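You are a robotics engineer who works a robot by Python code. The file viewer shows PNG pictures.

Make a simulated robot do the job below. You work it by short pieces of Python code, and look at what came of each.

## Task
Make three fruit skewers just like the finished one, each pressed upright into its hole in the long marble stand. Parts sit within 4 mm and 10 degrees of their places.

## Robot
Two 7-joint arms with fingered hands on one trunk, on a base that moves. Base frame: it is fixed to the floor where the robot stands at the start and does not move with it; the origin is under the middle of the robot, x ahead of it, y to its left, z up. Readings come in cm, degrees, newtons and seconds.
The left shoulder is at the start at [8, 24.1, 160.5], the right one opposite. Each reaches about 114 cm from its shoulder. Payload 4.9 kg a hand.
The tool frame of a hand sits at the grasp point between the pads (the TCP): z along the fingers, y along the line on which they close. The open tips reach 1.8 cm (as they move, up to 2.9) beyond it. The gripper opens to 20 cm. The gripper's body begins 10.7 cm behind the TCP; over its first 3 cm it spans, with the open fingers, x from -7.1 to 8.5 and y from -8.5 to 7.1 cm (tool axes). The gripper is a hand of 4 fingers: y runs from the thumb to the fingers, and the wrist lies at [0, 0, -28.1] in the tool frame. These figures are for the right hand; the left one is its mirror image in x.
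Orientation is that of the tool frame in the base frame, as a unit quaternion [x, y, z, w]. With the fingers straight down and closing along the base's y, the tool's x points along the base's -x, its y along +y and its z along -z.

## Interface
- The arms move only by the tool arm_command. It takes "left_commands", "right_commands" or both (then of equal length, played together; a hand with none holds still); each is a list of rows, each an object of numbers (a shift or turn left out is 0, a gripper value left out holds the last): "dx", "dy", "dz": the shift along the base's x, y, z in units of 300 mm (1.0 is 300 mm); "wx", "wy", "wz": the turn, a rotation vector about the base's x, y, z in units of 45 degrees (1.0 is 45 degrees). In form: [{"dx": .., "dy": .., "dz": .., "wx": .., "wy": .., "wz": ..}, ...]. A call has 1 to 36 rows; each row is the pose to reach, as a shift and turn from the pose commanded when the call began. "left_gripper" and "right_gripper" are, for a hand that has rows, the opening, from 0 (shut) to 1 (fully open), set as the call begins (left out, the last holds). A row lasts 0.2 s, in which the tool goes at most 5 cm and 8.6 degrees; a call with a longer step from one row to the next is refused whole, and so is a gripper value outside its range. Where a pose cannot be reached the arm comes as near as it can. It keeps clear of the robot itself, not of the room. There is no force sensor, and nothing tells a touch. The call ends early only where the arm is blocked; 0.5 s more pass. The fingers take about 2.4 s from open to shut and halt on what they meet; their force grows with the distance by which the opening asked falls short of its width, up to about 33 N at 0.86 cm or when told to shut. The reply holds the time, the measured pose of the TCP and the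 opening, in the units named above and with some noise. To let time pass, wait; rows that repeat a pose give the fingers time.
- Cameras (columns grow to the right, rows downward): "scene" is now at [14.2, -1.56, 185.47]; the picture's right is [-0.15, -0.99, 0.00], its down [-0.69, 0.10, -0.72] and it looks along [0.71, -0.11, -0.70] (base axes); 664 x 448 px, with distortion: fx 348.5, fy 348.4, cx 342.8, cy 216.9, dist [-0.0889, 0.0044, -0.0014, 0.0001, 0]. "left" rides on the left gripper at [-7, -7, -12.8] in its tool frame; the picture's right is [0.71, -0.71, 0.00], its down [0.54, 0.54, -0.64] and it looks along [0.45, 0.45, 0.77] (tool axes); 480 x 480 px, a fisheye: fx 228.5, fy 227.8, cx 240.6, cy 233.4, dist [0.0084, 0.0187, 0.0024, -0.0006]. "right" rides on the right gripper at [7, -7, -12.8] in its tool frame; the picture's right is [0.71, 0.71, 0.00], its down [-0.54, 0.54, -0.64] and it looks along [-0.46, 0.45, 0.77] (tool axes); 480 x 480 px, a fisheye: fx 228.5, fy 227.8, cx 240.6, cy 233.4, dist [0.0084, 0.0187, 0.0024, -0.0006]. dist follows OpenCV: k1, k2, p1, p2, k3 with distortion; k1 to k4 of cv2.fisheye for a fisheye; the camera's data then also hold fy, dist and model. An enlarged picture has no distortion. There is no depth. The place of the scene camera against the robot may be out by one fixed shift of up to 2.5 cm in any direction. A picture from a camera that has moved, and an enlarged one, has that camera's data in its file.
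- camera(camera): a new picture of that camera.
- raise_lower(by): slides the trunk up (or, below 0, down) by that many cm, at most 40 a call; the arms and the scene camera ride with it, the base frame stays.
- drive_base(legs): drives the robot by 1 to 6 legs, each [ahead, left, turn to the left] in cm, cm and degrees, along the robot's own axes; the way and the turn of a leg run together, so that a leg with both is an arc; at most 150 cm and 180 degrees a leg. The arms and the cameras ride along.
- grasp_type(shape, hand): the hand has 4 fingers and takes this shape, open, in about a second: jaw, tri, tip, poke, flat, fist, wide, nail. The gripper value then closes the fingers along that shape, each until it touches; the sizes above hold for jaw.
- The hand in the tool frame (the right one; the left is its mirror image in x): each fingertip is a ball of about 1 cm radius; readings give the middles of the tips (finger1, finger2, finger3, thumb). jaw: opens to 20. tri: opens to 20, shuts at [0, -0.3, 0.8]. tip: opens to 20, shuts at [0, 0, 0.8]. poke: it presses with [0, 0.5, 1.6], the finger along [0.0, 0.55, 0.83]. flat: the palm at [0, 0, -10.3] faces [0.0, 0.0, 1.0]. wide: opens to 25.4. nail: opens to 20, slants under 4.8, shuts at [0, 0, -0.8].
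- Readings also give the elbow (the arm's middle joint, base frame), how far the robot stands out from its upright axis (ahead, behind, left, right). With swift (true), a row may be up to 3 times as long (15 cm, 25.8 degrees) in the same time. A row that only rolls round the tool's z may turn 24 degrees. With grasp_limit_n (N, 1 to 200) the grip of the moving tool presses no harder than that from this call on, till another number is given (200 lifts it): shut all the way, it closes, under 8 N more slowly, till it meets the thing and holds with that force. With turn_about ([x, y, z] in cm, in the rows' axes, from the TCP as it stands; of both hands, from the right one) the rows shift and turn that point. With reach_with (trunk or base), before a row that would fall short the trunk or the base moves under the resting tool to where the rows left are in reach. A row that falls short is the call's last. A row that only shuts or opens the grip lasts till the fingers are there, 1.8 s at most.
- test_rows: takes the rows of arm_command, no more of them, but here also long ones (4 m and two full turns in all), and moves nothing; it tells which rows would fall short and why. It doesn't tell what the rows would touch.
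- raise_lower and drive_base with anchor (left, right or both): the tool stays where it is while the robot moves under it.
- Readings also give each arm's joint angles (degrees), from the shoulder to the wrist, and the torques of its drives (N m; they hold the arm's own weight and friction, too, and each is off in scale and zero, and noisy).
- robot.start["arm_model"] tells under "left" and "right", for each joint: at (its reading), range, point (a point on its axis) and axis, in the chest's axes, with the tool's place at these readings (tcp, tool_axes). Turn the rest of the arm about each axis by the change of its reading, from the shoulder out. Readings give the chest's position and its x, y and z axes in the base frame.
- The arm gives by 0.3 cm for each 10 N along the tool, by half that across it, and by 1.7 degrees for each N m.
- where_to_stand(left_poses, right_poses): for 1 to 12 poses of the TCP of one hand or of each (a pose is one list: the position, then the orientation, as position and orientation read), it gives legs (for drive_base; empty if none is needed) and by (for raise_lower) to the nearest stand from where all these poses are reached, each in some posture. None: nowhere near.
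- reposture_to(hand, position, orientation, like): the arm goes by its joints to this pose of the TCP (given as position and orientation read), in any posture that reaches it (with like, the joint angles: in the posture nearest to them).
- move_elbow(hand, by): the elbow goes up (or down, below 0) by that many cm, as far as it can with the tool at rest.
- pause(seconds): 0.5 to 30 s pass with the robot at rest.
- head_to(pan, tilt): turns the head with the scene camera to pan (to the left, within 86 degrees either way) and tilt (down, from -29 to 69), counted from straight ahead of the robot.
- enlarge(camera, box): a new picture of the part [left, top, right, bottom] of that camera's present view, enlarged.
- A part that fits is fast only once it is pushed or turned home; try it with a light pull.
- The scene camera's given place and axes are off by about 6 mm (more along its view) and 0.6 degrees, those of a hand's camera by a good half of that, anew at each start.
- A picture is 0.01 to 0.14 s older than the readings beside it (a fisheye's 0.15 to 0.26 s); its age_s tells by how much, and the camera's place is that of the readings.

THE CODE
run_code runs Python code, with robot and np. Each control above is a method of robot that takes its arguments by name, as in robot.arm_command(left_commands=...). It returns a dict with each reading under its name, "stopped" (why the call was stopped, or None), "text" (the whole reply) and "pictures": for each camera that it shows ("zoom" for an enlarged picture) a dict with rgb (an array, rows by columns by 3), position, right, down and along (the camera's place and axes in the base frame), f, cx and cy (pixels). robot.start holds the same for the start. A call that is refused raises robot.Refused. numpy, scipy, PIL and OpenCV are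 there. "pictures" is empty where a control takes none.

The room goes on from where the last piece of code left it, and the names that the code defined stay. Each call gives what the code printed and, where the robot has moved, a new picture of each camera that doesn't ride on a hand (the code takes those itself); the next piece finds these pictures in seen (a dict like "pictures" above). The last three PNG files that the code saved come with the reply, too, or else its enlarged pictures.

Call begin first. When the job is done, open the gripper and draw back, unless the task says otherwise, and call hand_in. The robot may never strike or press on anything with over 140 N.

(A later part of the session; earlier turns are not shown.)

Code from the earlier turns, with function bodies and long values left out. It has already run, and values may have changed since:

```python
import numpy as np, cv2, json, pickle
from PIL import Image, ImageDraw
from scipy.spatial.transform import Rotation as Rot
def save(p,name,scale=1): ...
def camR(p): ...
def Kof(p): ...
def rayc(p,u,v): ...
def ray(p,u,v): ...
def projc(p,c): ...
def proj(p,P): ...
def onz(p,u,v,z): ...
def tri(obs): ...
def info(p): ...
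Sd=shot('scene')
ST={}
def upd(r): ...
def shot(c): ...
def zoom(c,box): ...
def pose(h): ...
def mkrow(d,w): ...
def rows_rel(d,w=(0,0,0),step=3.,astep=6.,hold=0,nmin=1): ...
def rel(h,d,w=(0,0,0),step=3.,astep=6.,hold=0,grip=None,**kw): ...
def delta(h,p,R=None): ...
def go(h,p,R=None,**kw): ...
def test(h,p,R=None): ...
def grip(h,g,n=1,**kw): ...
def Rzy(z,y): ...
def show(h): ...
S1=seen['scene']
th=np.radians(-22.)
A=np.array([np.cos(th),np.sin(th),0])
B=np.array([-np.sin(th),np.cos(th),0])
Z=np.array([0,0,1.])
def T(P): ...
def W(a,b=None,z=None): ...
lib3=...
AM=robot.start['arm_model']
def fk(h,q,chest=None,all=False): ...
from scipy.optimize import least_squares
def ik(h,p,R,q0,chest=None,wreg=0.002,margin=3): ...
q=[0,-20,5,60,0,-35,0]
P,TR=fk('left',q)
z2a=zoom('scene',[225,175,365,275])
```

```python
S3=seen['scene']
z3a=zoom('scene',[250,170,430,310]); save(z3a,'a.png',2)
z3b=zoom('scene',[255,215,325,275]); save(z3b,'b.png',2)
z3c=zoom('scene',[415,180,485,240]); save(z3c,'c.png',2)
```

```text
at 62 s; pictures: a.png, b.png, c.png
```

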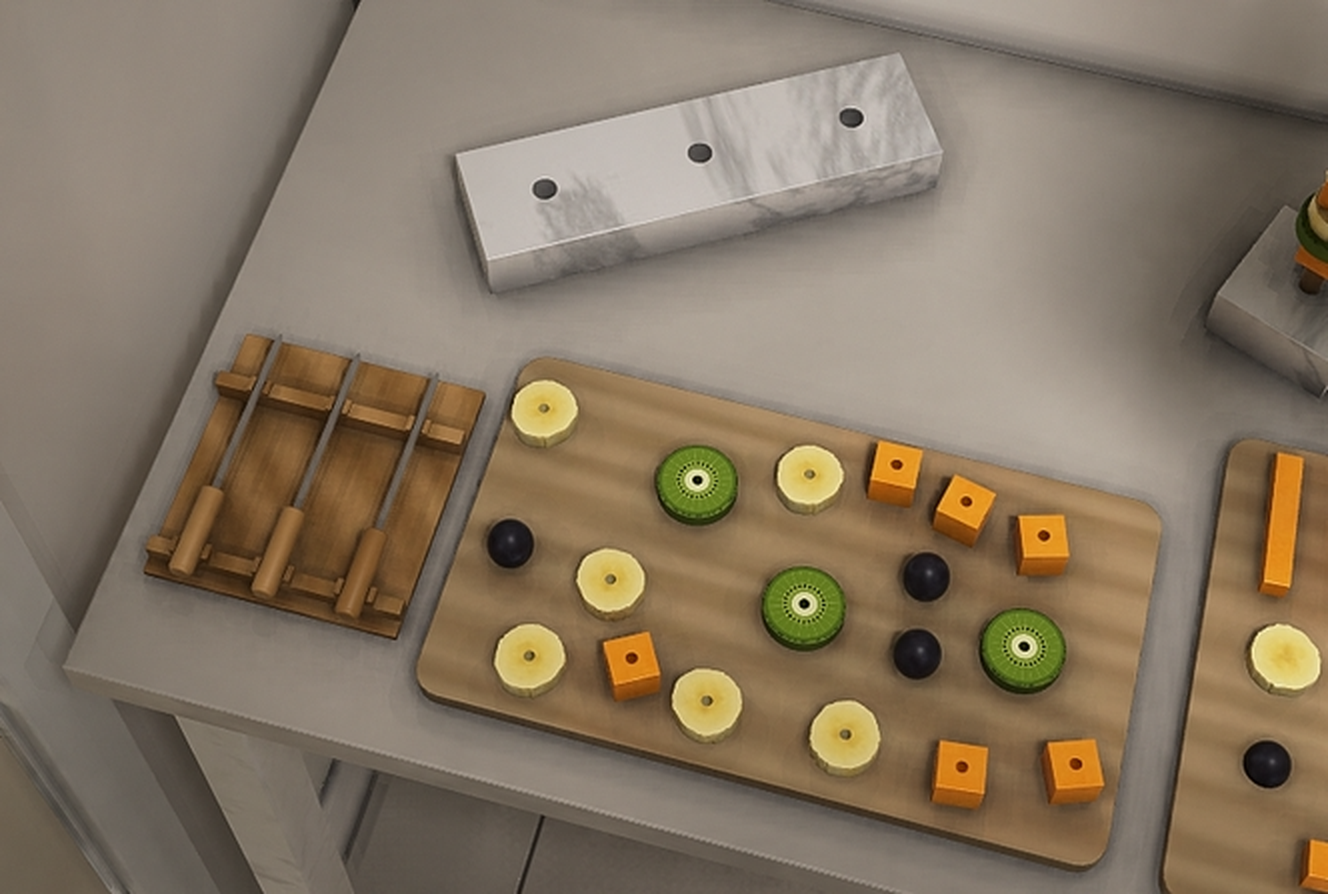

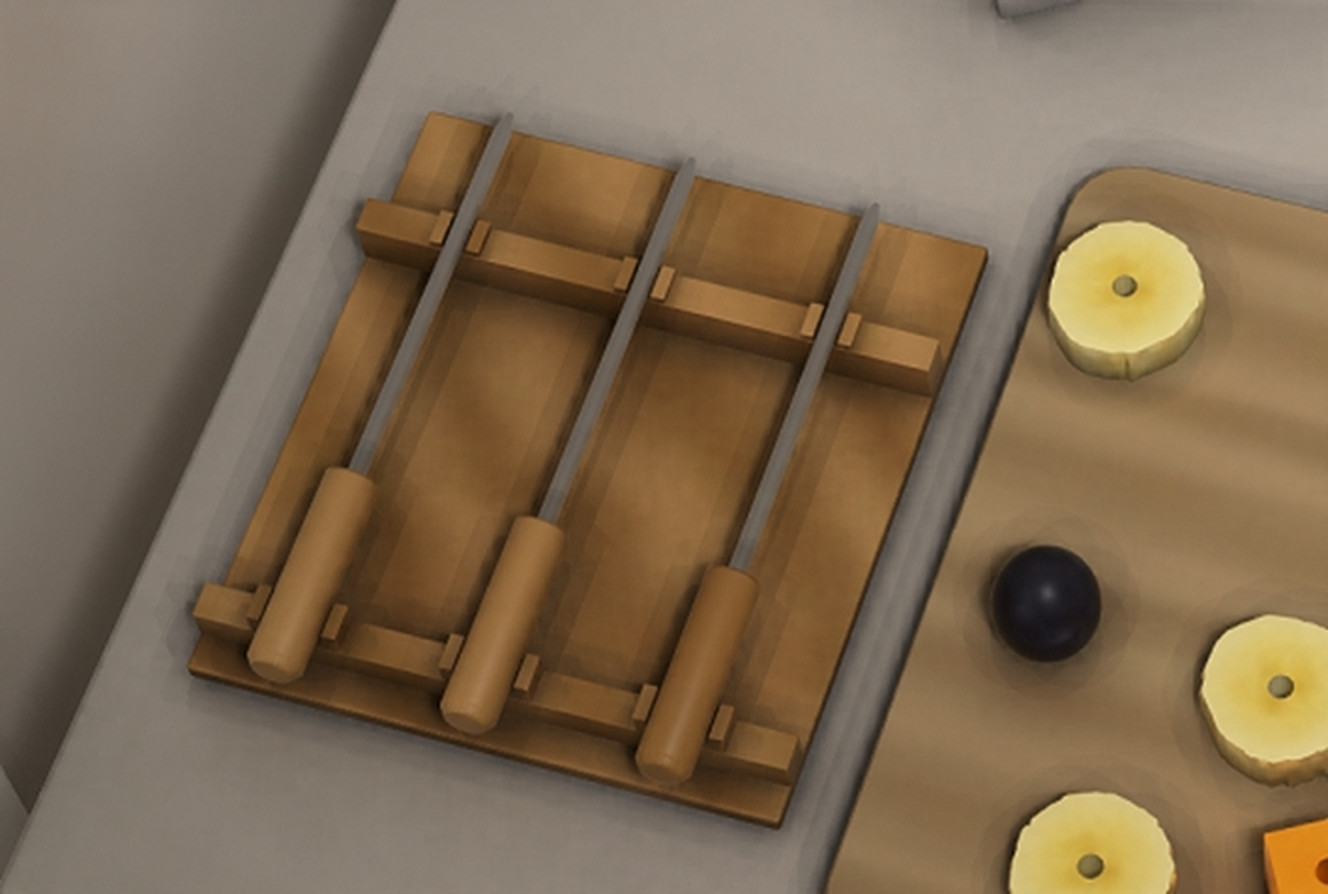

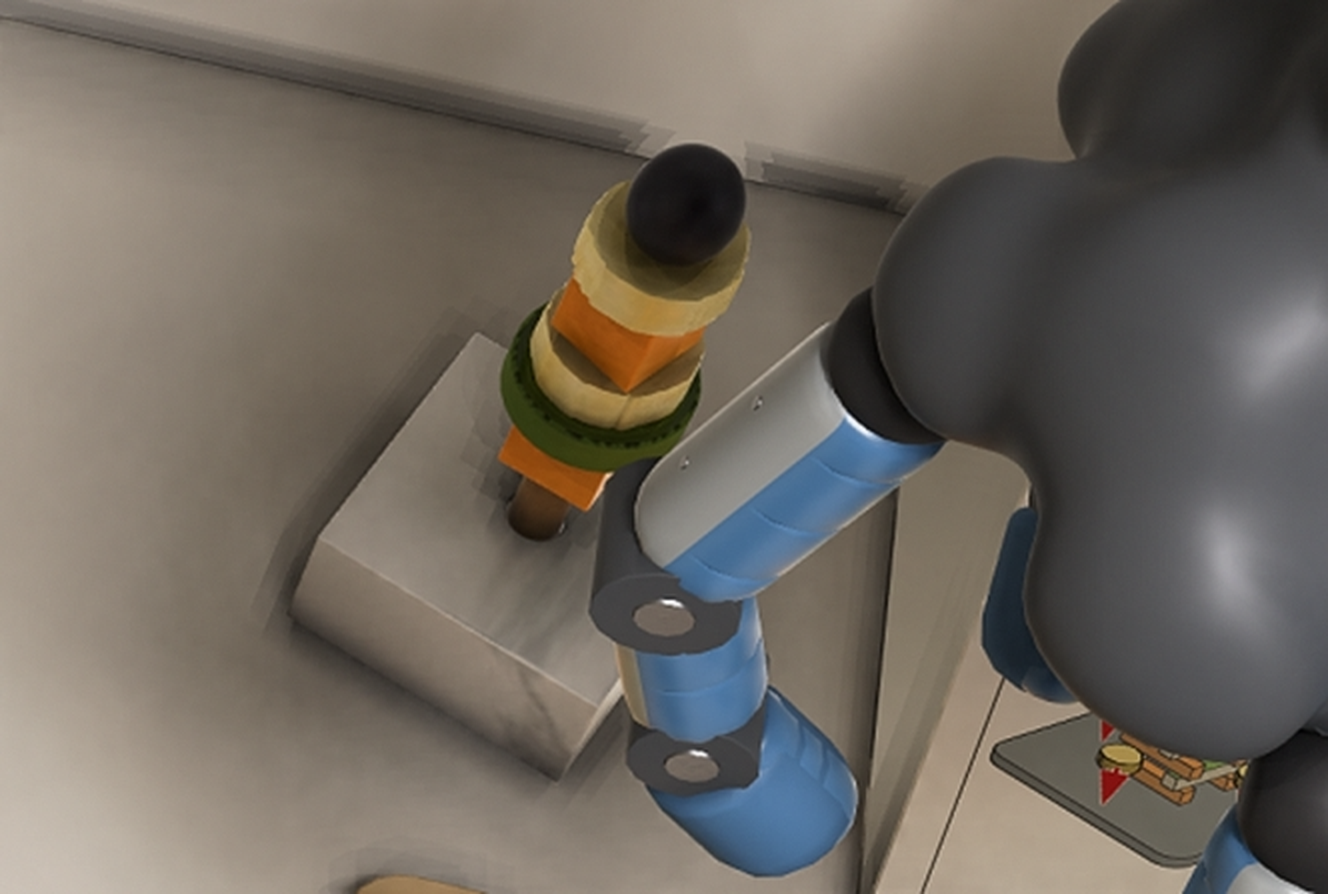

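```python
def h2(u,v,s=2): return ((u+0.5)/s-0.5,(v+0.5)/s-0.5)
PT={ 'B1':((626,341),(544,408)),'B2':((637,496),(610,579)),'B3':((526,547),(529,656)),'B4':((697,615),(707,701)),'B5':((832,668),(845,735)),'B6':((883,439),(809,474)),
 'K1':((763,428),(697,480)),'K2':((834,551),(804,604)),'K3':((1057,625),(1024,647)),
 'C1':((627,559),(631,658)),'C2':((941,708),(962,767)),'C3':((1066,726),(1076,764)),'C4':((975,438),(896,465)),'C5':((1037,481),(966,502)),'C6':((1110,523),(1044,536)),
 'G1':((546,451),(510,543)),'G2':((974,548),(926,576)),'G3':((938,613),(917,653)),
 'H1':((697,152),(545,189)),'H2':((872,144),(700,153)),'H3':((1045,136),(851,118)),
 'T1':((382,244),(280,336)),'T2':((455,271),(358,355)),'T3':((529,299),(436,375)),
 'E1':((203,424),(181,568)),'E2':((280,456),(263,591)),'E3':((357,489),(347,613)),
 'tabFL':((61,505),(64,667)),'st_fl':((614,202),(486,260)),'st_flb':((620,252),(492,293)),'st_fr':((1132,179),(943,153)),'st_br':((1120,88),(900,53)),'st_bl':((618,110),(456,155)),
 'rackFR':((406,528),(396,638)),'rackBR':((579,335),(485,392))}
M0={}
for k,(a,b) in PT.items():
    P,e=tri([(z2a,*h2(*a)),(z3a,*h2(*b))]); M0[k]=T(P); print(k,T(P),e[0].round(2))
```

```text
B1 [94.27 71.32 88.12] 0.32
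B2 [86.39 65.64 87.87] 0.31
B3 [81.63 68.19 87.93] 0.32
B4 [81.74 59.65 87.79] 0.28
B5 [81.86 53.16 87.67] 0.26
B6 [94.3  57.82 87.85] 0.27
K1 [92.63 63.03 87.69] 0.3
K2 [87.7  56.49 87.55] 0.28
K3 [88.36 46.04 87.42] 0.23
C1 [82.48 63.49 88.68] 0.32
C2 [81.45 47.74 88.48] 0.25
C3 [82.97 42.82 88.38] 0.23
C4 [95.47 53.8  88.69] 0.24
C5 [94.41 50.14 88.66] 0.24
C6 [93.65 46.21 88.6 ] 0.23
G1 [86.98 70.81 87.76] 0.33
G2 [90.64 51.22 87.49] 0.28
G3 [86.72 50.83 87.41] 0.28
H1 [106.12  74.83  89.24] 0.33
H2 [110.53  67.63  89.16] 0.29
H3 [114.92  60.47  89.09] 0.24
T1 [94.88 85.5  87.88] 0.36
T2 [94.88 81.31 87.86] 0.34
T3 [94.86 77.15 87.79] 0.3
E1 [81.73 85.7  87.41] 0.42
E2 [81.73 81.51 87.26] 0.36
E3 [81.74 77.32 87.12] 0.37
tabFL [76.37 89.99 85.07] 0.41
st_fl [101.25  76.46  89.12] 0.3
st_flb [101.16  76.4   86.06] 0.35
st_fr [114.03  55.29  89.  ] 0.23
st_br [119.88  58.86  89.1 ] 0.23
st_bl [106.93  79.93  89.36] 0.31
rackFR [81.72 74.98 85.73] 0.31
rackBR [95.48 74.97 85.93] 0.36
at 62 s; pictures: none, as the robot has not moved
```

```python
rel('left',W(0,-3,3)); show('left'); print(ST['stands out'])
r=upd(robot.drive_base(legs=[[9,0,0],[0,0,20]])); print(ST['robot x, y, heading'],T([*ST['robot x, y, heading'][:2],0]),ST['stands out'])
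r=upd(robot.raise_lower(by=-8,anchor='right')); show('right'); print(T(ST['right_position']),ST['chest position'])
r=upd(robot.head_to(pan=0,tilt=58))
for g in (0.3,0.15,0.05,0.0):
    grip('right',g); print(g,ST['right_fingertips'],ST['right_width'],ST['t'])
    for i in range(2):
        upd(robot.pause(seconds=0.5)); print('   ',ST['right_fingertips'],ST['right_width'],ST['right_position'],ST['right_orientation'])
grip('right',1.0)
```

```text
left p [79.26 47.93 58.22] y [ 0.95 -0.29  0.09] z [ 0.09  0.01 -1.  ] w 5.95 q [1.8, -24.8, 0.1, 70.1, -3.0, -40.4, 5.3] elbow [51.63, 57.28, 118.36]
[64.9, 30.0, 34.3, 55.4]
[57.72, 29.17, -1.7] [42.59 48.67  0.  ] [65.0, 30.0, 34.3, 55.4]
right p [113.29   9.22 115.08] y [0.03 1.   0.  ] z [ 0.  0. -1.] w 6.1 q [50.6, 54.8, -79.9, 122.0, 62.8, -115.3, -28.0] elbow [90.63, -22.4, 127.52]
[101.59  50.99 115.08] [58.18, 28.86, 152.78]
0.3 [[4.04, -0.05, 0.78], [0.09, 4.02, 0.83], [-3.96, -0.02, 0.79], [0.06, -3.92, 0.84]] 6.1 69.3
    [[4.04, -0.05, 0.78], [0.09, 4.02, 0.83], [-3.96, -0.02, 0.79], [0.06, -3.92, 0.84]] 6.1 [113.32, 9.36, 115.18] [0.014, 1.0, 0.0, 0.0]
    [[4.04, -0.05, 0.78], [0.09, 4.02, 0.83], [-3.96, -0.02, 0.79], [0.06, -3.92, 0.84]] 6.1 [113.32, 9.36, 115.17] [0.014, 1.0, 0.0, 0.0]
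0.15 [[2.04, 0.05, 0.75], [0.09, 2.11, 0.67], [-2.03, -0.01, 0.69], [-0.05, -2.35, 0.71]] 2.98 71.8
    [[2.48, -0.05, 0.81], [-0.07, 2.43, 0.83], [-2.39, 0.02, 0.82], [0.02, -2.51, 0.8]] 3.01 [113.32, 9.36, 115.17] [0.014, 1.0, 0.0, 0.0]
    [[2.48, -0.05, 0.81], [-0.07, 2.43, 0.83], [-2.39, 0.02, 0.82], [0.02, -2.51, 0.8]] 3.01 [113.32, 9.36, 115.17] [0.014, 1.0, 0.0, 0.0]
0.05 [[1.12, -0.04, 0.6], [-0.07, 1.11, 0.54], [-1.12, -0.04, 0.51], [0.0, -1.13, 0.62]] 1.08 74.3
    [[1.29, 0.04, 0.76], [0.04, 1.45, 0.82], [-1.52, 0.03, 0.77], [-0.01, -1.51, 0.73]] 0.99 [113.32, 9.36, 115.17] [0.014, 1.0, 0.0, 0.0]
    [[1.29, 0.04, 0.76], [0.04, 1.45, 0.82], [-1.52, 0.03, 0.77], [-0.01, -1.51, 0.73]] 0.99 [113.32, 9.36, 115.17] [0.014, 1.0, 0.0, 0.0]
0.0 [[1.04, 0.03, 0.9], [0.03, 0.97, 0.88], [-0.94, 0.01, 1.01], [0.01, -0.94, 0.96]] 0.0 76.2
    [[0.96, 0.12, 0.91], [0.03, 0.97, 0.88], [-0.89, 0.08, 0.82], [0.03, -0.81, 0.93]] 0.0 [113.32, 9.36, 115.17] [0.014, 1.0, 0.0, 0.0]
    [[0.96, 0.12, 0.91], [0.03, 0.97, 0.88], [-0.89, 0.08, 0.82], [0.03, -0.81, 0.93]] 0.0 [113.32, 9.36, 115.17] [0.014, 1.0, 0.0, 0.0]
at 79 s; pictures: scene
```

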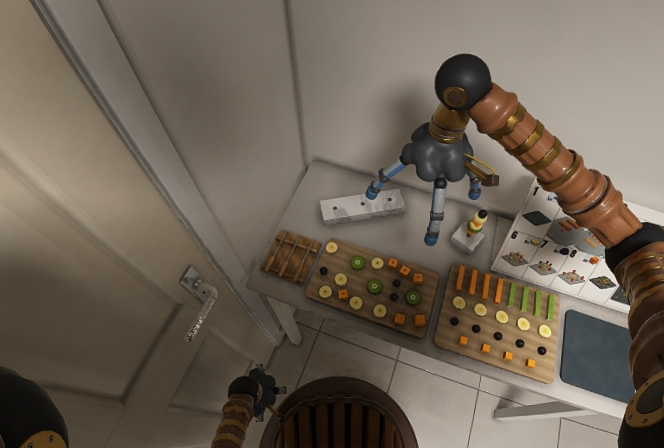

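```python
def Rdown(yaw):  # yaw of tool y from table B axis (deg, ccw)
    return Rot.from_rotvec(Z*np.radians(yaw))*Rzy(-Z,B)
def zat(cam,P,half,pic=None):
    pic=pic or shot(cam); u,v=proj(pic,P); n=(664,448) if cam=='scene' else (480,480)
    hx,hy=(half*1.48,half) if cam=='scene' else (half,half)
    u=np.clip(u,hx,n[0]-hx); v=np.clip(v,hy,n[1]-hy)
    z=zoom(cam,[u-hx,v-hy,u+hx,v+hy]); z['tcp']=pose('right'); z['cam']=cam; z['head']=ST['head pan, tilt']; return z
go('right',W(92,60,103),Rdown(20)); upd(robot.pause(seconds=0.5)); show('right')
f=shot('right'); save(f,'a.png',1.6)
z=zat('right',W(90,62,85),110,f); print(info(z),z['rgb'].shape); save(z,'b.png',2)
V=[z]
```

```text
right p [107.74  21.2  102.96] y [ 0.04  1.   -0.  ] z [-0. -0. -1.] w 19.91 q [41.8, 57.7, -100.5, 119.9, 57.1, -97.8, -10.7] elbow [95.09, -18.09, 127.62]
{'position': array([100.48,  14.45, 115.94]), 'right': array([-0.68,  0.73,  0.  ]), 'down': array([0.56, 0.52, 0.64]), 'along': array([ 0.47,  0.44, -0.77]), 'f': 346.0, 'cx': 191.6, 'cy': 429.0, 'age_s': 0.211, 'tcp': (array([107.74,  21.2 , 102.96]), Rotation.from_matrix(array([[-1.  ,  0.04, -0.  ],
                            [ 0.04,  1.  , -0.  ],
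                            [ 0.  , -0.  , -1.  ]]))), 'cam': 'right', 'head': [0.0, 57.9]} (480, 480, 3)
at 81 s; pictures: scene, a.png, b.png
```

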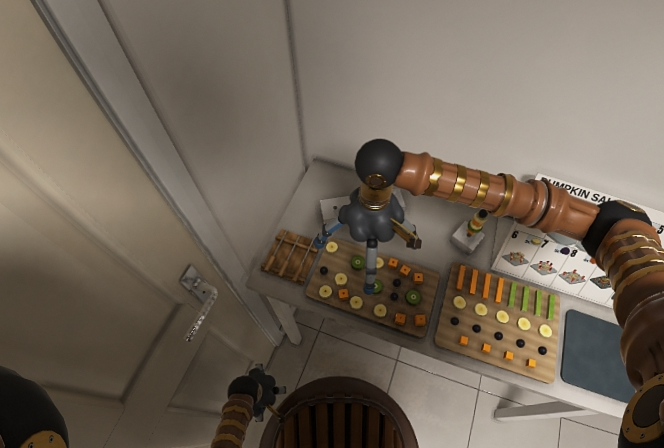

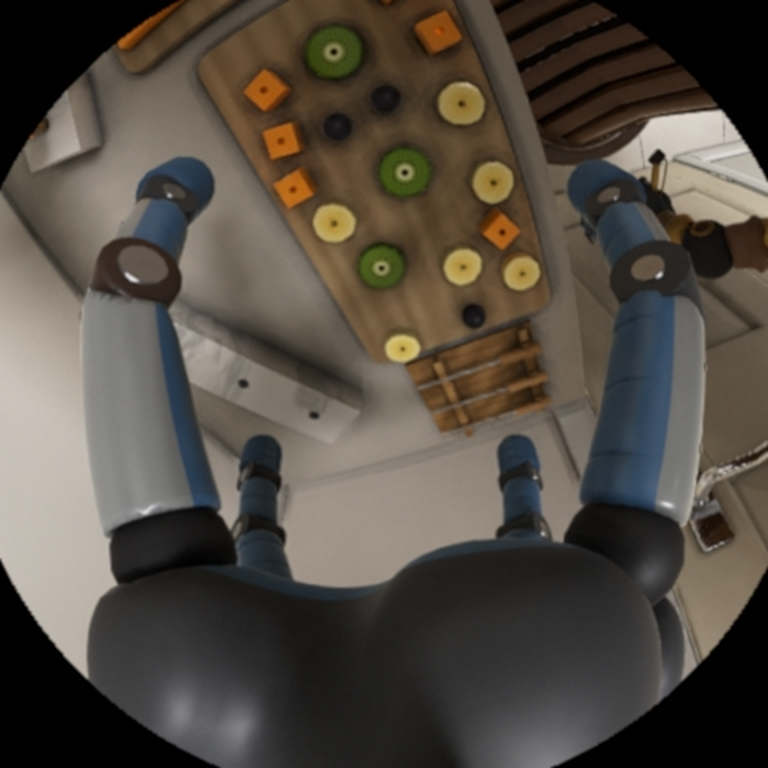

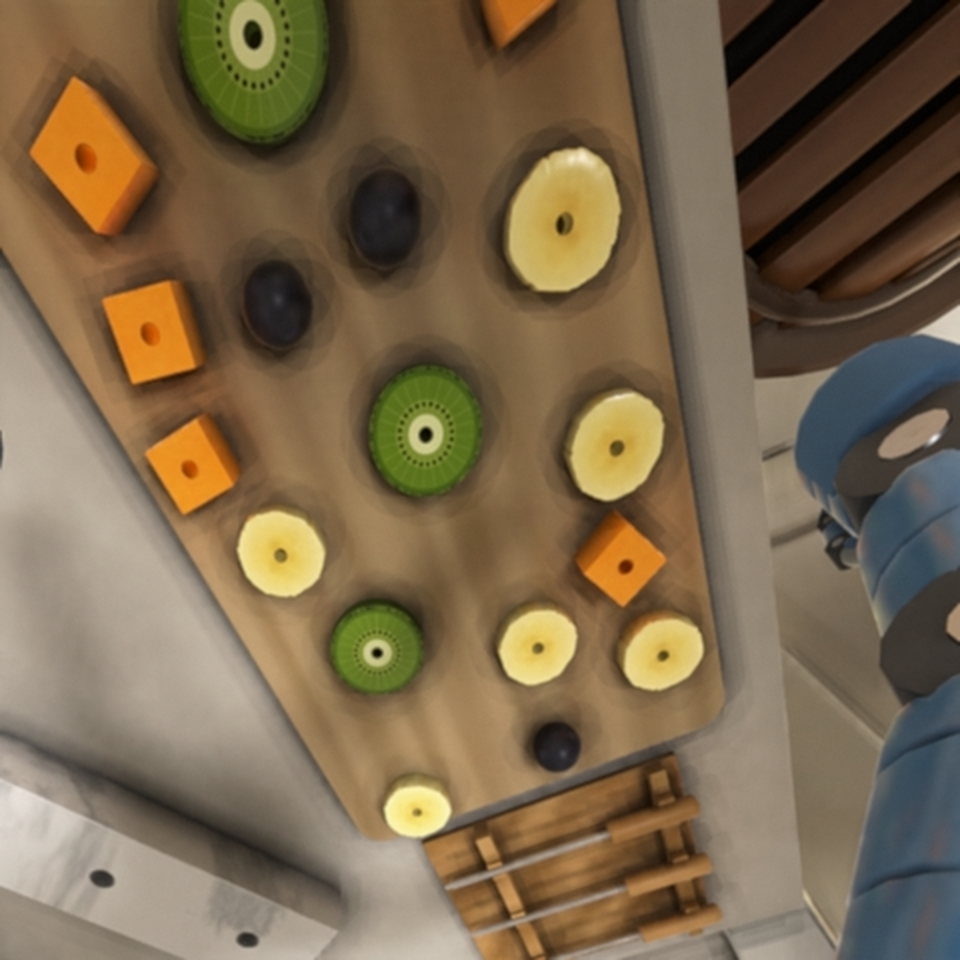

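```python
def settle(): upd(robot.pause(seconds=0.5))
for (a,b,zz,yaw,tg) in [(98,64,97,0,(94,64)),(88,66,97,100,(88,64)),(92,52,97,-90,(90,52)),(100,72,97,45,(100,72))]:
    go('right',W(a,b,zz),Rdown(yaw),astep=8); settle(); show('right')
    z=zat('right',W(*tg,85),115); V.append(z)
def mosaic(ims,name,cols=2,scale=1.):
    ims=[Image.fromarray(i['rgb'] if isinstance(i,dict) else i) for i in ims]
    if scale!=1: ims=[i.resize((int(i.width*scale),int(i.height*scale)),Image.LANCZOS) for i in ims]
    w=max(i.width for i in ims); h=max(i.height for i in ims); rows=(len(ims)+cols-1)//cols
    M=Image.new('RGB',(w*cols,h*rows))
    for k,i in enumerate(ims): M.paste(i,(w*(k%cols),h*(k//cols)))
    M.save(name)
mosaic(V[1:5],'a.png',2,1.5)
```

```text
right p [114.89  22.58  96.91] y [0.37 0.93 0.  ] z [ 0.  0. -1.] w 19.91 q [37.0, 52.9, -96.6, 104.7, 52.4, -93.6, -1.2] elbow [95.21, -14.17, 124.96]
right p [106.42  28.4   97.08] y [-0.98  0.21 -0.  ] z [ 0.  0. -1.] w 19.91 q [27.8, 68.1, -111.8, 112.8, 60.9, -79.8, -77.5] elbow [102.67, -12.29, 134.34]
go: off by [-0.2  -4.48  0.01] [-0.4   0.59 54.33]
right p [105.04  18.39  96.92] y [ 0.24 -0.97  0.  ] z [ 0.01 -0.   -1.  ] w 19.91 q [13.1, 103.8, -146.2, 121.1, 67.2, -35.8, -172.5] elbow [108.61, -4.27, 159.64]
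right p [119.67  29.22  97.19] y [-0.39  0.92 -0.  ] z [ 0. -0. -1.] w 19.91 q [18.3, 78.9, -114.0, 92.6, 76.6, -67.3, -35.4] elbow [107.35, -6.52, 142.52]
at 97 s; pictures: scene, a.png
```

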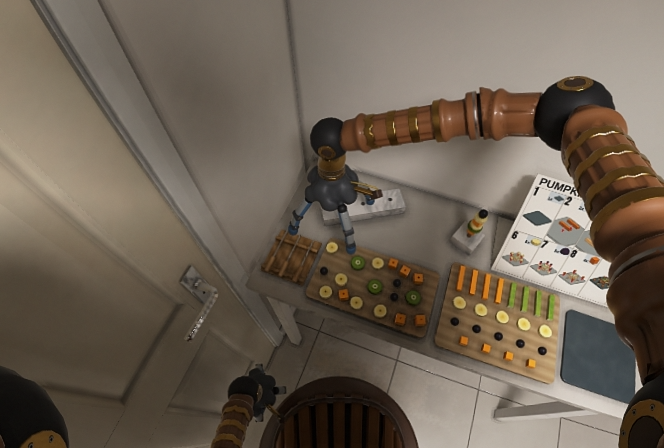

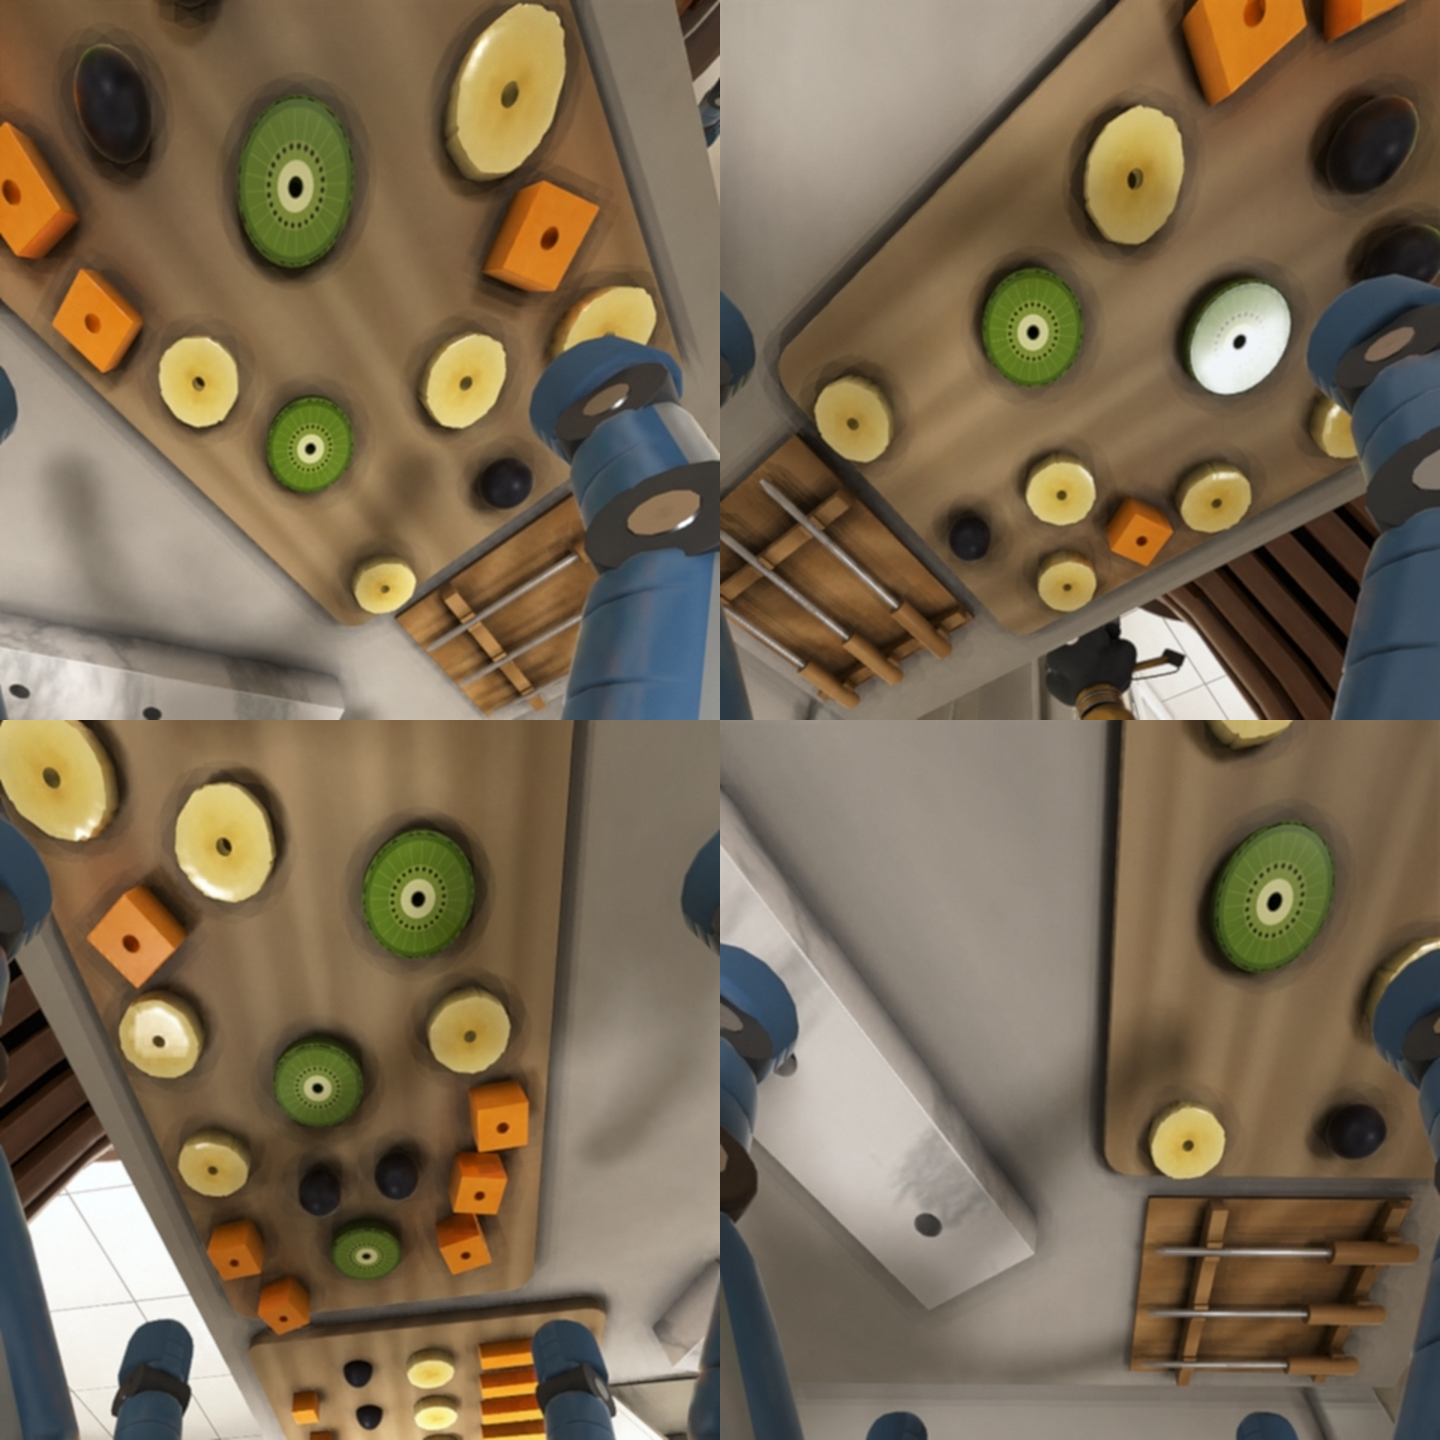

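```python
from scipy import ndimage as ndi
def blob(p,u,v,r=7):
    # centroid of the dark spot near (u,v)
    s=4; x0,y0=int(round(u))-r,int(round(v))-r
    if x0<0 or y0<0 or x0+2*r+1>p['rgb'].shape[1] or y0+2*r+1>p['rgb'].shape[0]: return None
    g=p['rgb'][y0:y0+2*r+1,x0:x0+2*r+1].astype(np.float32)[...,:2].mean(2)
    g=cv2.resize(g,None,fx=s,fy=s,interpolation=cv2.INTER_CUBIC); c=g.shape[0]/2
    yy,xx=np.mgrid[:g.shape[0],:g.shape[1]]; rr=np.hypot(xx-c+.5,yy-c+.5)
    inner=rr<r*s*0.45; lo=np.percentile(g[inner],25); 
    hi=np.percentile(g[rr<r*s],70)
    m=g<(lo*0.45+hi*0.55); lab,n=ndi.label(m)
    ids=lab[inner&m]
    if len(ids)==0: return None
    k=np.bincount(ids).argmax(); mm=ndi.binary_fill_holes(lab==k)
    if mm[0].any() or mm[-1].any() or mm[:,0].any() or mm[:,-1].any(): return None
    return (x0+(xx[mm].mean()+.5)/s-.5, y0+(yy[mm].mean()+.5)/s-.5)
O={0:(2,0,0,{'K3':(253,35),'C6':(86,158),'C5':(150,333),'C4':(189,469),'B6':(281,555),'K2':(426,435),'B5':(565,223),'B4':(617,447),'C1':(625,567),'B2':(538,648),'B3':(663,656),'K1':(377,653),'B1':(417,812),'H2':(102,879),'H1':(247,940)}),
1:(1.5,0,0,{'K2':(295,187),'B4':(510,94),'C1':(549,238),'C4':(92,323),'B6':(199,382),'K1':(310,449),'B2':(466,383),'B1':(385,589),'H2':(19,691)}),
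2:(1.5,720,0,{'B6':(1135,178),'K1':(1032,332),'K2':(1239,341),'B1':(852,424),'B2':(1061,495),'C1':(1141,541),'B4':(1216,503),'B3':(1067,587)}),
3:(1.5,0,720,{'B3':(51,777),'B2':(224,846),'K1':(418,899),'C1':(131,943),'B4':(158,1041),'K2':(317,1088),'B6':(469,1036),'C4':(503,1128),'C5':(479,1196),'C6':(465,1256),'K3':(366,1256),'B5':(212,1170),'C2':(234,1263),'C3':(283,1315)}),
4:(1.5,720,720,{'K1':(1274,901),'B1':(1188,1145),'H1':(928,1225)})}
OBS=[]
for i,(s,ox,oy,d) in O.items():
    for k,(u,v) in d.items():
        u,v=h2(u-ox,v-oy,s); b=blob(V[i],u,v,13 if k[0]=='H' else (10 if v<200 else 6))
        if b is None or np.hypot(b[0]-u,b[1]-v)>1.5: print('manual',i,k,b,(u,v)); b=(u,v)
        OBS.append((V[i],k,*b))
CAL={'right':np.zeros(6),'scene':np.zeros(6)}
def cal(p,c=None):
    c=CAL[p['cam']] if c is None else c
    R=camR(p); q=dict(p); q['position']=np.array(p['position'])+R@c[:3]
    R2=R@Rot.from_rotvec(np.radians(c[3:6])).as_matrix(); q['right'],q['down'],q['along']=R2.T; q['cam']='done'
    return q
CAL['done']=np.zeros(6)
def bundle(OBS,cams=('right',),prior=True):
    names=[k for k in sorted(set(o[1] for o in OBS)) if sum(o[1]==k for o in OBS)>1]
    ob=[o for o in OBS if o[1] in names]
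    P0=np.array([tri([(cal(o[0]),o[2],o[3]) for o in ob if o[1]==k])[0] for k in names]); nc=6*len(cams)
    def f(x):
        P=x[nc:].reshape(-1,3); out=[]; cs={}
        for p,k,u,v in ob:
            if id(p) not in cs: cs[id(p)]=cal(p,x[6*cams.index(p['cam']):][:6] if p['cam'] in cams else None)
            o,d=ray(cs[id(p)],u,v); w=P[names.index(k)]-o
            out.append(np.cross(w,d)/0.03*(0.5 if p['cam']=='scene' else 1))
        pr=np.concatenate([x[6*i:6*i+6]/(np.array([.4,.4,.4,.4,.4,.4]) if c=='right' else np.array([2,2,2,.7,.7,.7])) for i,c in enumerate(cams)]) if cams else []
        return np.r_[np.concatenate(out),pr]
    s=least_squares(f,np.r_[np.concatenate([CAL[c] for c in cams]) if cams else [],P0.ravel()],loss='soft_l1')
    res=np.linalg.norm(s.fun[:3*len(ob)].reshape(-1,3),axis=1)*0.03
    sd=np.sqrt(np.diag(np.linalg.inv(s.jac.T@s.jac)))
    print('rms',np.sqrt((res**2).mean()),'max',res.max(),ob[res.argmax()][1],'cal',s.x[:nc],'sd',sd[:nc])
    return {c:s.x[6*i:6*i+6] for i,c in enumerate(cams)},dict(zip(names,s.x[nc:].reshape(-1,3)))
c,M=bundle(OBS); CAL.update(c)
for k in M: print(k,T(M[k]))
```

```text
manual 0 H1 None (123.25, 469.75)
manual 1 C4 (np.float64(59.630674653215635), np.float64(215.1234237074401)) (61.166666666666664, 215.16666666666666)
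manual 1 H2 None (12.5, 460.5)
manual 3 C3 (np.float64(188.43205882352942), np.float64(398.80676470588236)) (188.5, 396.5)
rms 0.060157510339615236 max 0.2218026790612361 H2 cal [-0.31 -0.1   0.15 -0.3   0.04  0.11] sd [0.08 0.28 0.32 0.16 0.13 0.19]
B1 [95.27 70.55 87.23]
B2 [87.16 64.62 87.59]
B3 [82.45 67.22 87.57]
B4 [82.45 58.68 87.58]
B5 [82.53 52.15 87.56]
B6 [95.08 56.73 87.58]
C1 [83.22 62.5  88.48]
C4 [96.24 52.71 88.5 ]
C5 [95.19 49.01 88.42]
C6 [94.37 45.11 88.43]
H1 [107.56  74.12  88.15]
H2 [ 97.8   57.4  104.18]
K1 [93.47 62.02 87.24]
K2 [88.42 55.43 87.39]
K3 [89.   44.96 87.33]
at 97 s; pictures: none, as the robot has not moved
```

```python
def yaw_of(R):
    y=R.as_matrix()[:,1]; return np.degrees(np.arctan2(-y@A,y@B))
def goy(p,yaw,tilt=None,**kw):
    # explicit yaw path (yaw in -170..180, never through 180)
    p0,R0=pose('right'); y0=yaw_of(R0); Rt=Rdown(yaw) if tilt is None else Rot.from_rotvec(np.radians(tilt))*Rdown(yaw)
    if abs(yaw-y0)>150: go('right',(p0+p)/2,Rdown((yaw+y0)/2),astep=8,**kw)
    return go('right',p,Rt,astep=8,**kw)
goy(W(108,66,98),-45); settle(); show('right'); V.append(zat('right',W(110,66,88),105))
goy(W(108,64,100),-20,tilt=-B*25); settle(); show('right'); V.append(zat('right',W(111,66,88),105))
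goy(W(106,68,98),60); settle(); show('right'); V.append(zat('right',W(108,70,88),105))
goy(W(88,77,97),45,tilt=A*15); settle(); show('right'); V.append(zat('right',W(88,80,87),100))
mosaic(V[5:9],'a.png',2,1.5)
```

```text
right p [124.76  20.65  97.78] y [0.92 0.39 0.  ] z [ 0.  0. -1.] w 19.91 q [27.9, 74.9, -108.0, 89.7, 74.3, -72.4, 41.9] elbow [104.3, -13.03, 139.83]
right p [124.09  18.97 100.1 ] y [0.64 0.75 0.15] z [ 0.39 -0.15 -0.91] w 19.91 q [26.8, 82.2, -119.3, 107.2, 47.5, -73.8, 46.1] elbow [105.42, -13.05, 144.42]
right p [123.66  23.36  97.98] y [-0.62  0.78  0.  ] z [-0.  0. -1.] w 19.91 q [19.1, 88.3, -123.2, 90.3, 87.6, -56.7, -57.3] elbow [108.18, -7.6, 149.2]
right p [110.52  38.35  97.05] y [-0.4   0.9   0.18] z [ 0.1   0.24 -0.97] w 19.91 q [15.2, 81.6, -121.4, 107.4, 60.8, -50.9, -10.1] elbow [108.37, -4.59, 144.22]
at 107 s; pictures: scene, a.png
```

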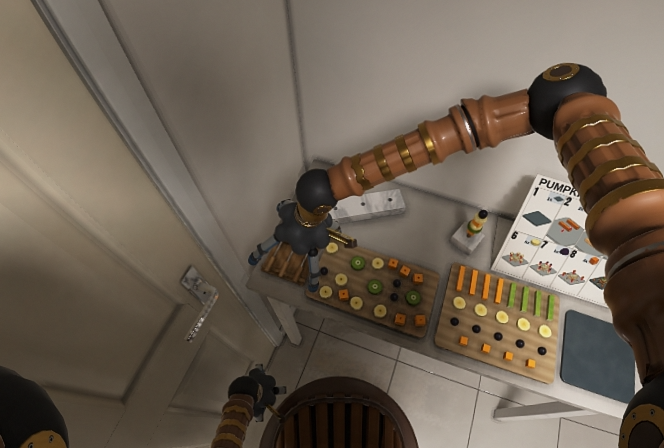

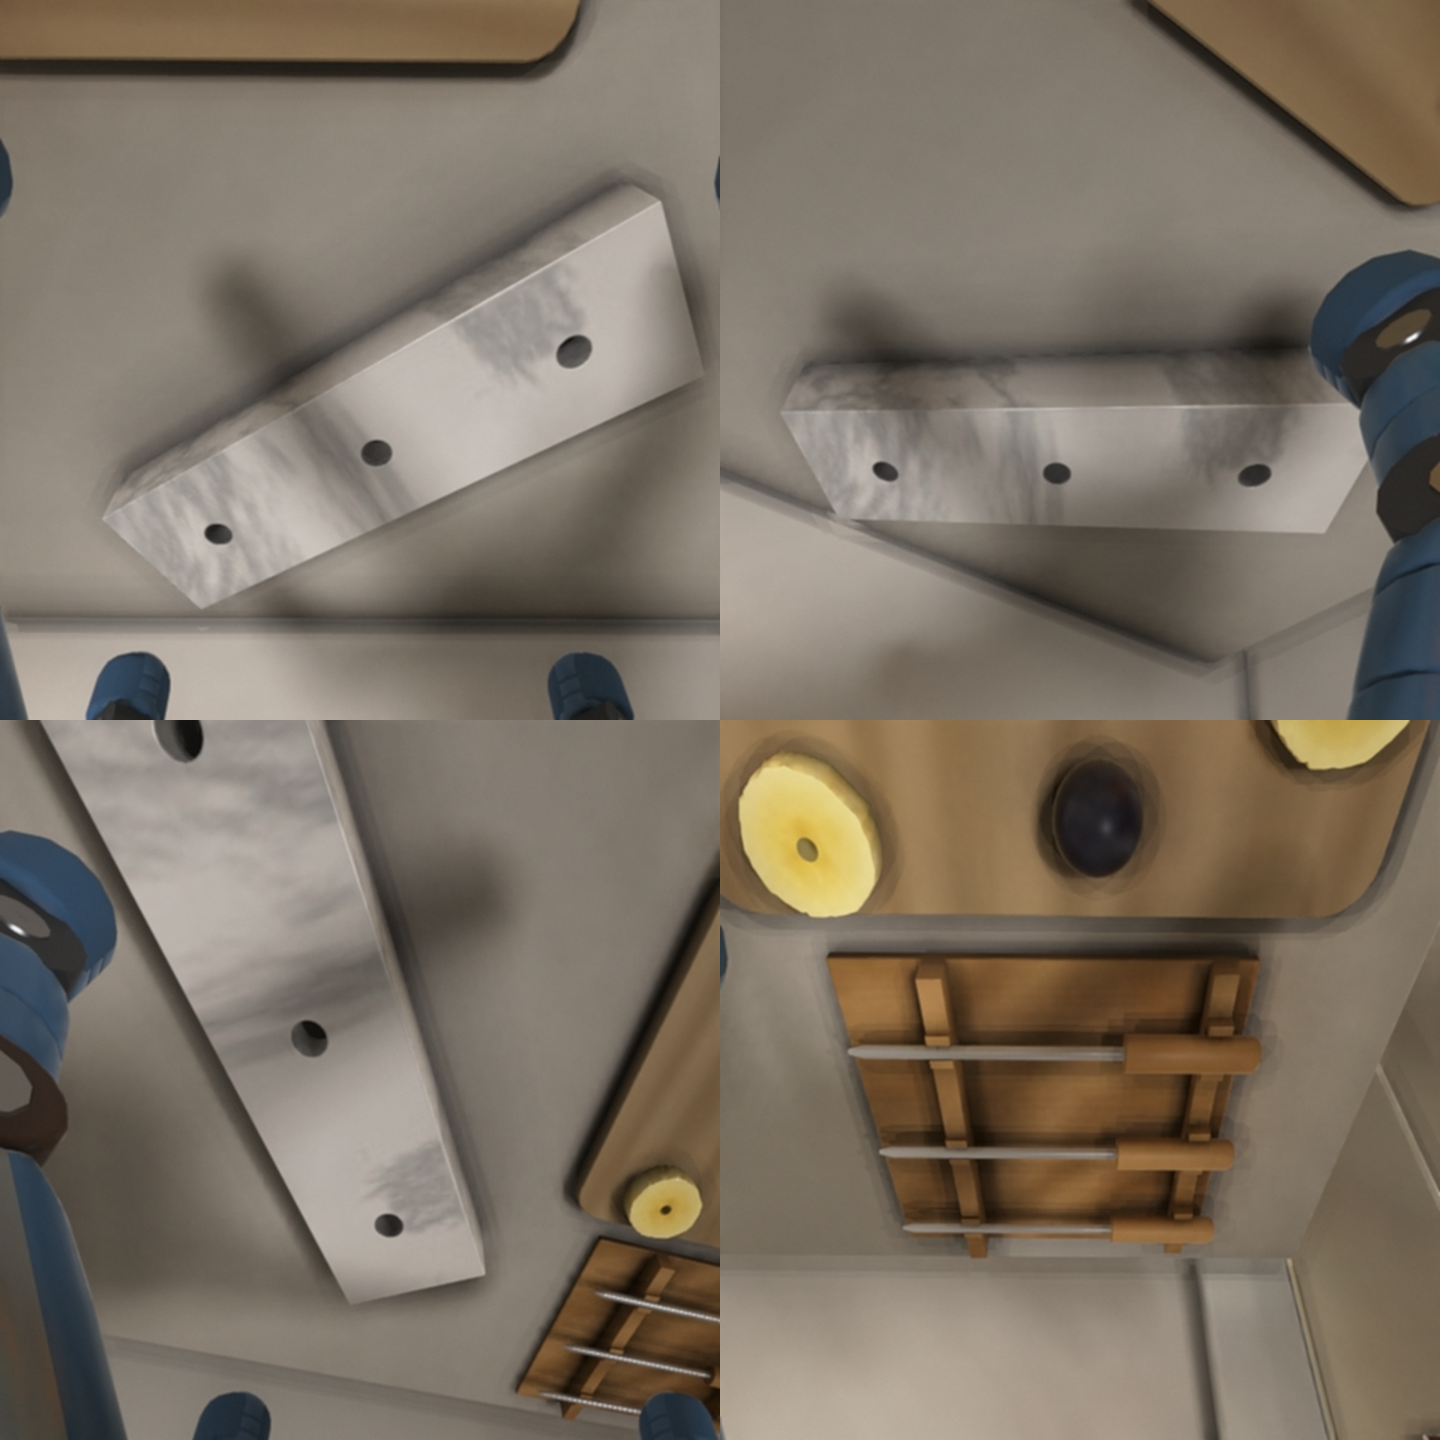

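```python
goy(W(88,78,97),135); settle(); show('right'); V.append(zat('right',W(88,81,87),100))
goy(W(96,60,100),0)
goy(W(104,49,95),-90); settle(); show('right'); V.append(zat('right',W(115,36,92),70))
goy(W(104,52,106),-90); goy(W(105,45,105),-60,tilt=-B*10); settle(); show('right'); V.append(zat('right',W(115,36,92),60))
mosaic(V[9:12],'a.png',2,1.5)
```

```text
right p [110.91  39.49  97.04] y [-0.92 -0.39  0.  ] z [-0. -0. -1.] w 19.91 q [-0.6, 91.7, -128.6, 96.6, 86.7, -51.7, -106.6] elbow [110.15, 6.94, 151.38]
right p [114.71   6.58  94.8 ] y [ 0.93 -0.37 -0.  ] z [-0.  0. -1.] w 19.91 q [43.5, 84.1, -125.3, 107.5, 71.5, -59.0, 90.9] elbow [98.55, -24.54, 145.52]
right p [114.26   2.51 104.93] y [0.98 0.14 0.15] z [ 0.17 -0.06 -0.98] w 19.91 q [48.3, 97.6, -124.9, 123.0, 64.1, -58.6, 73.3] elbow [96.6, -27.37, 156.1]
at 122 s; pictures: scene, a.png
```

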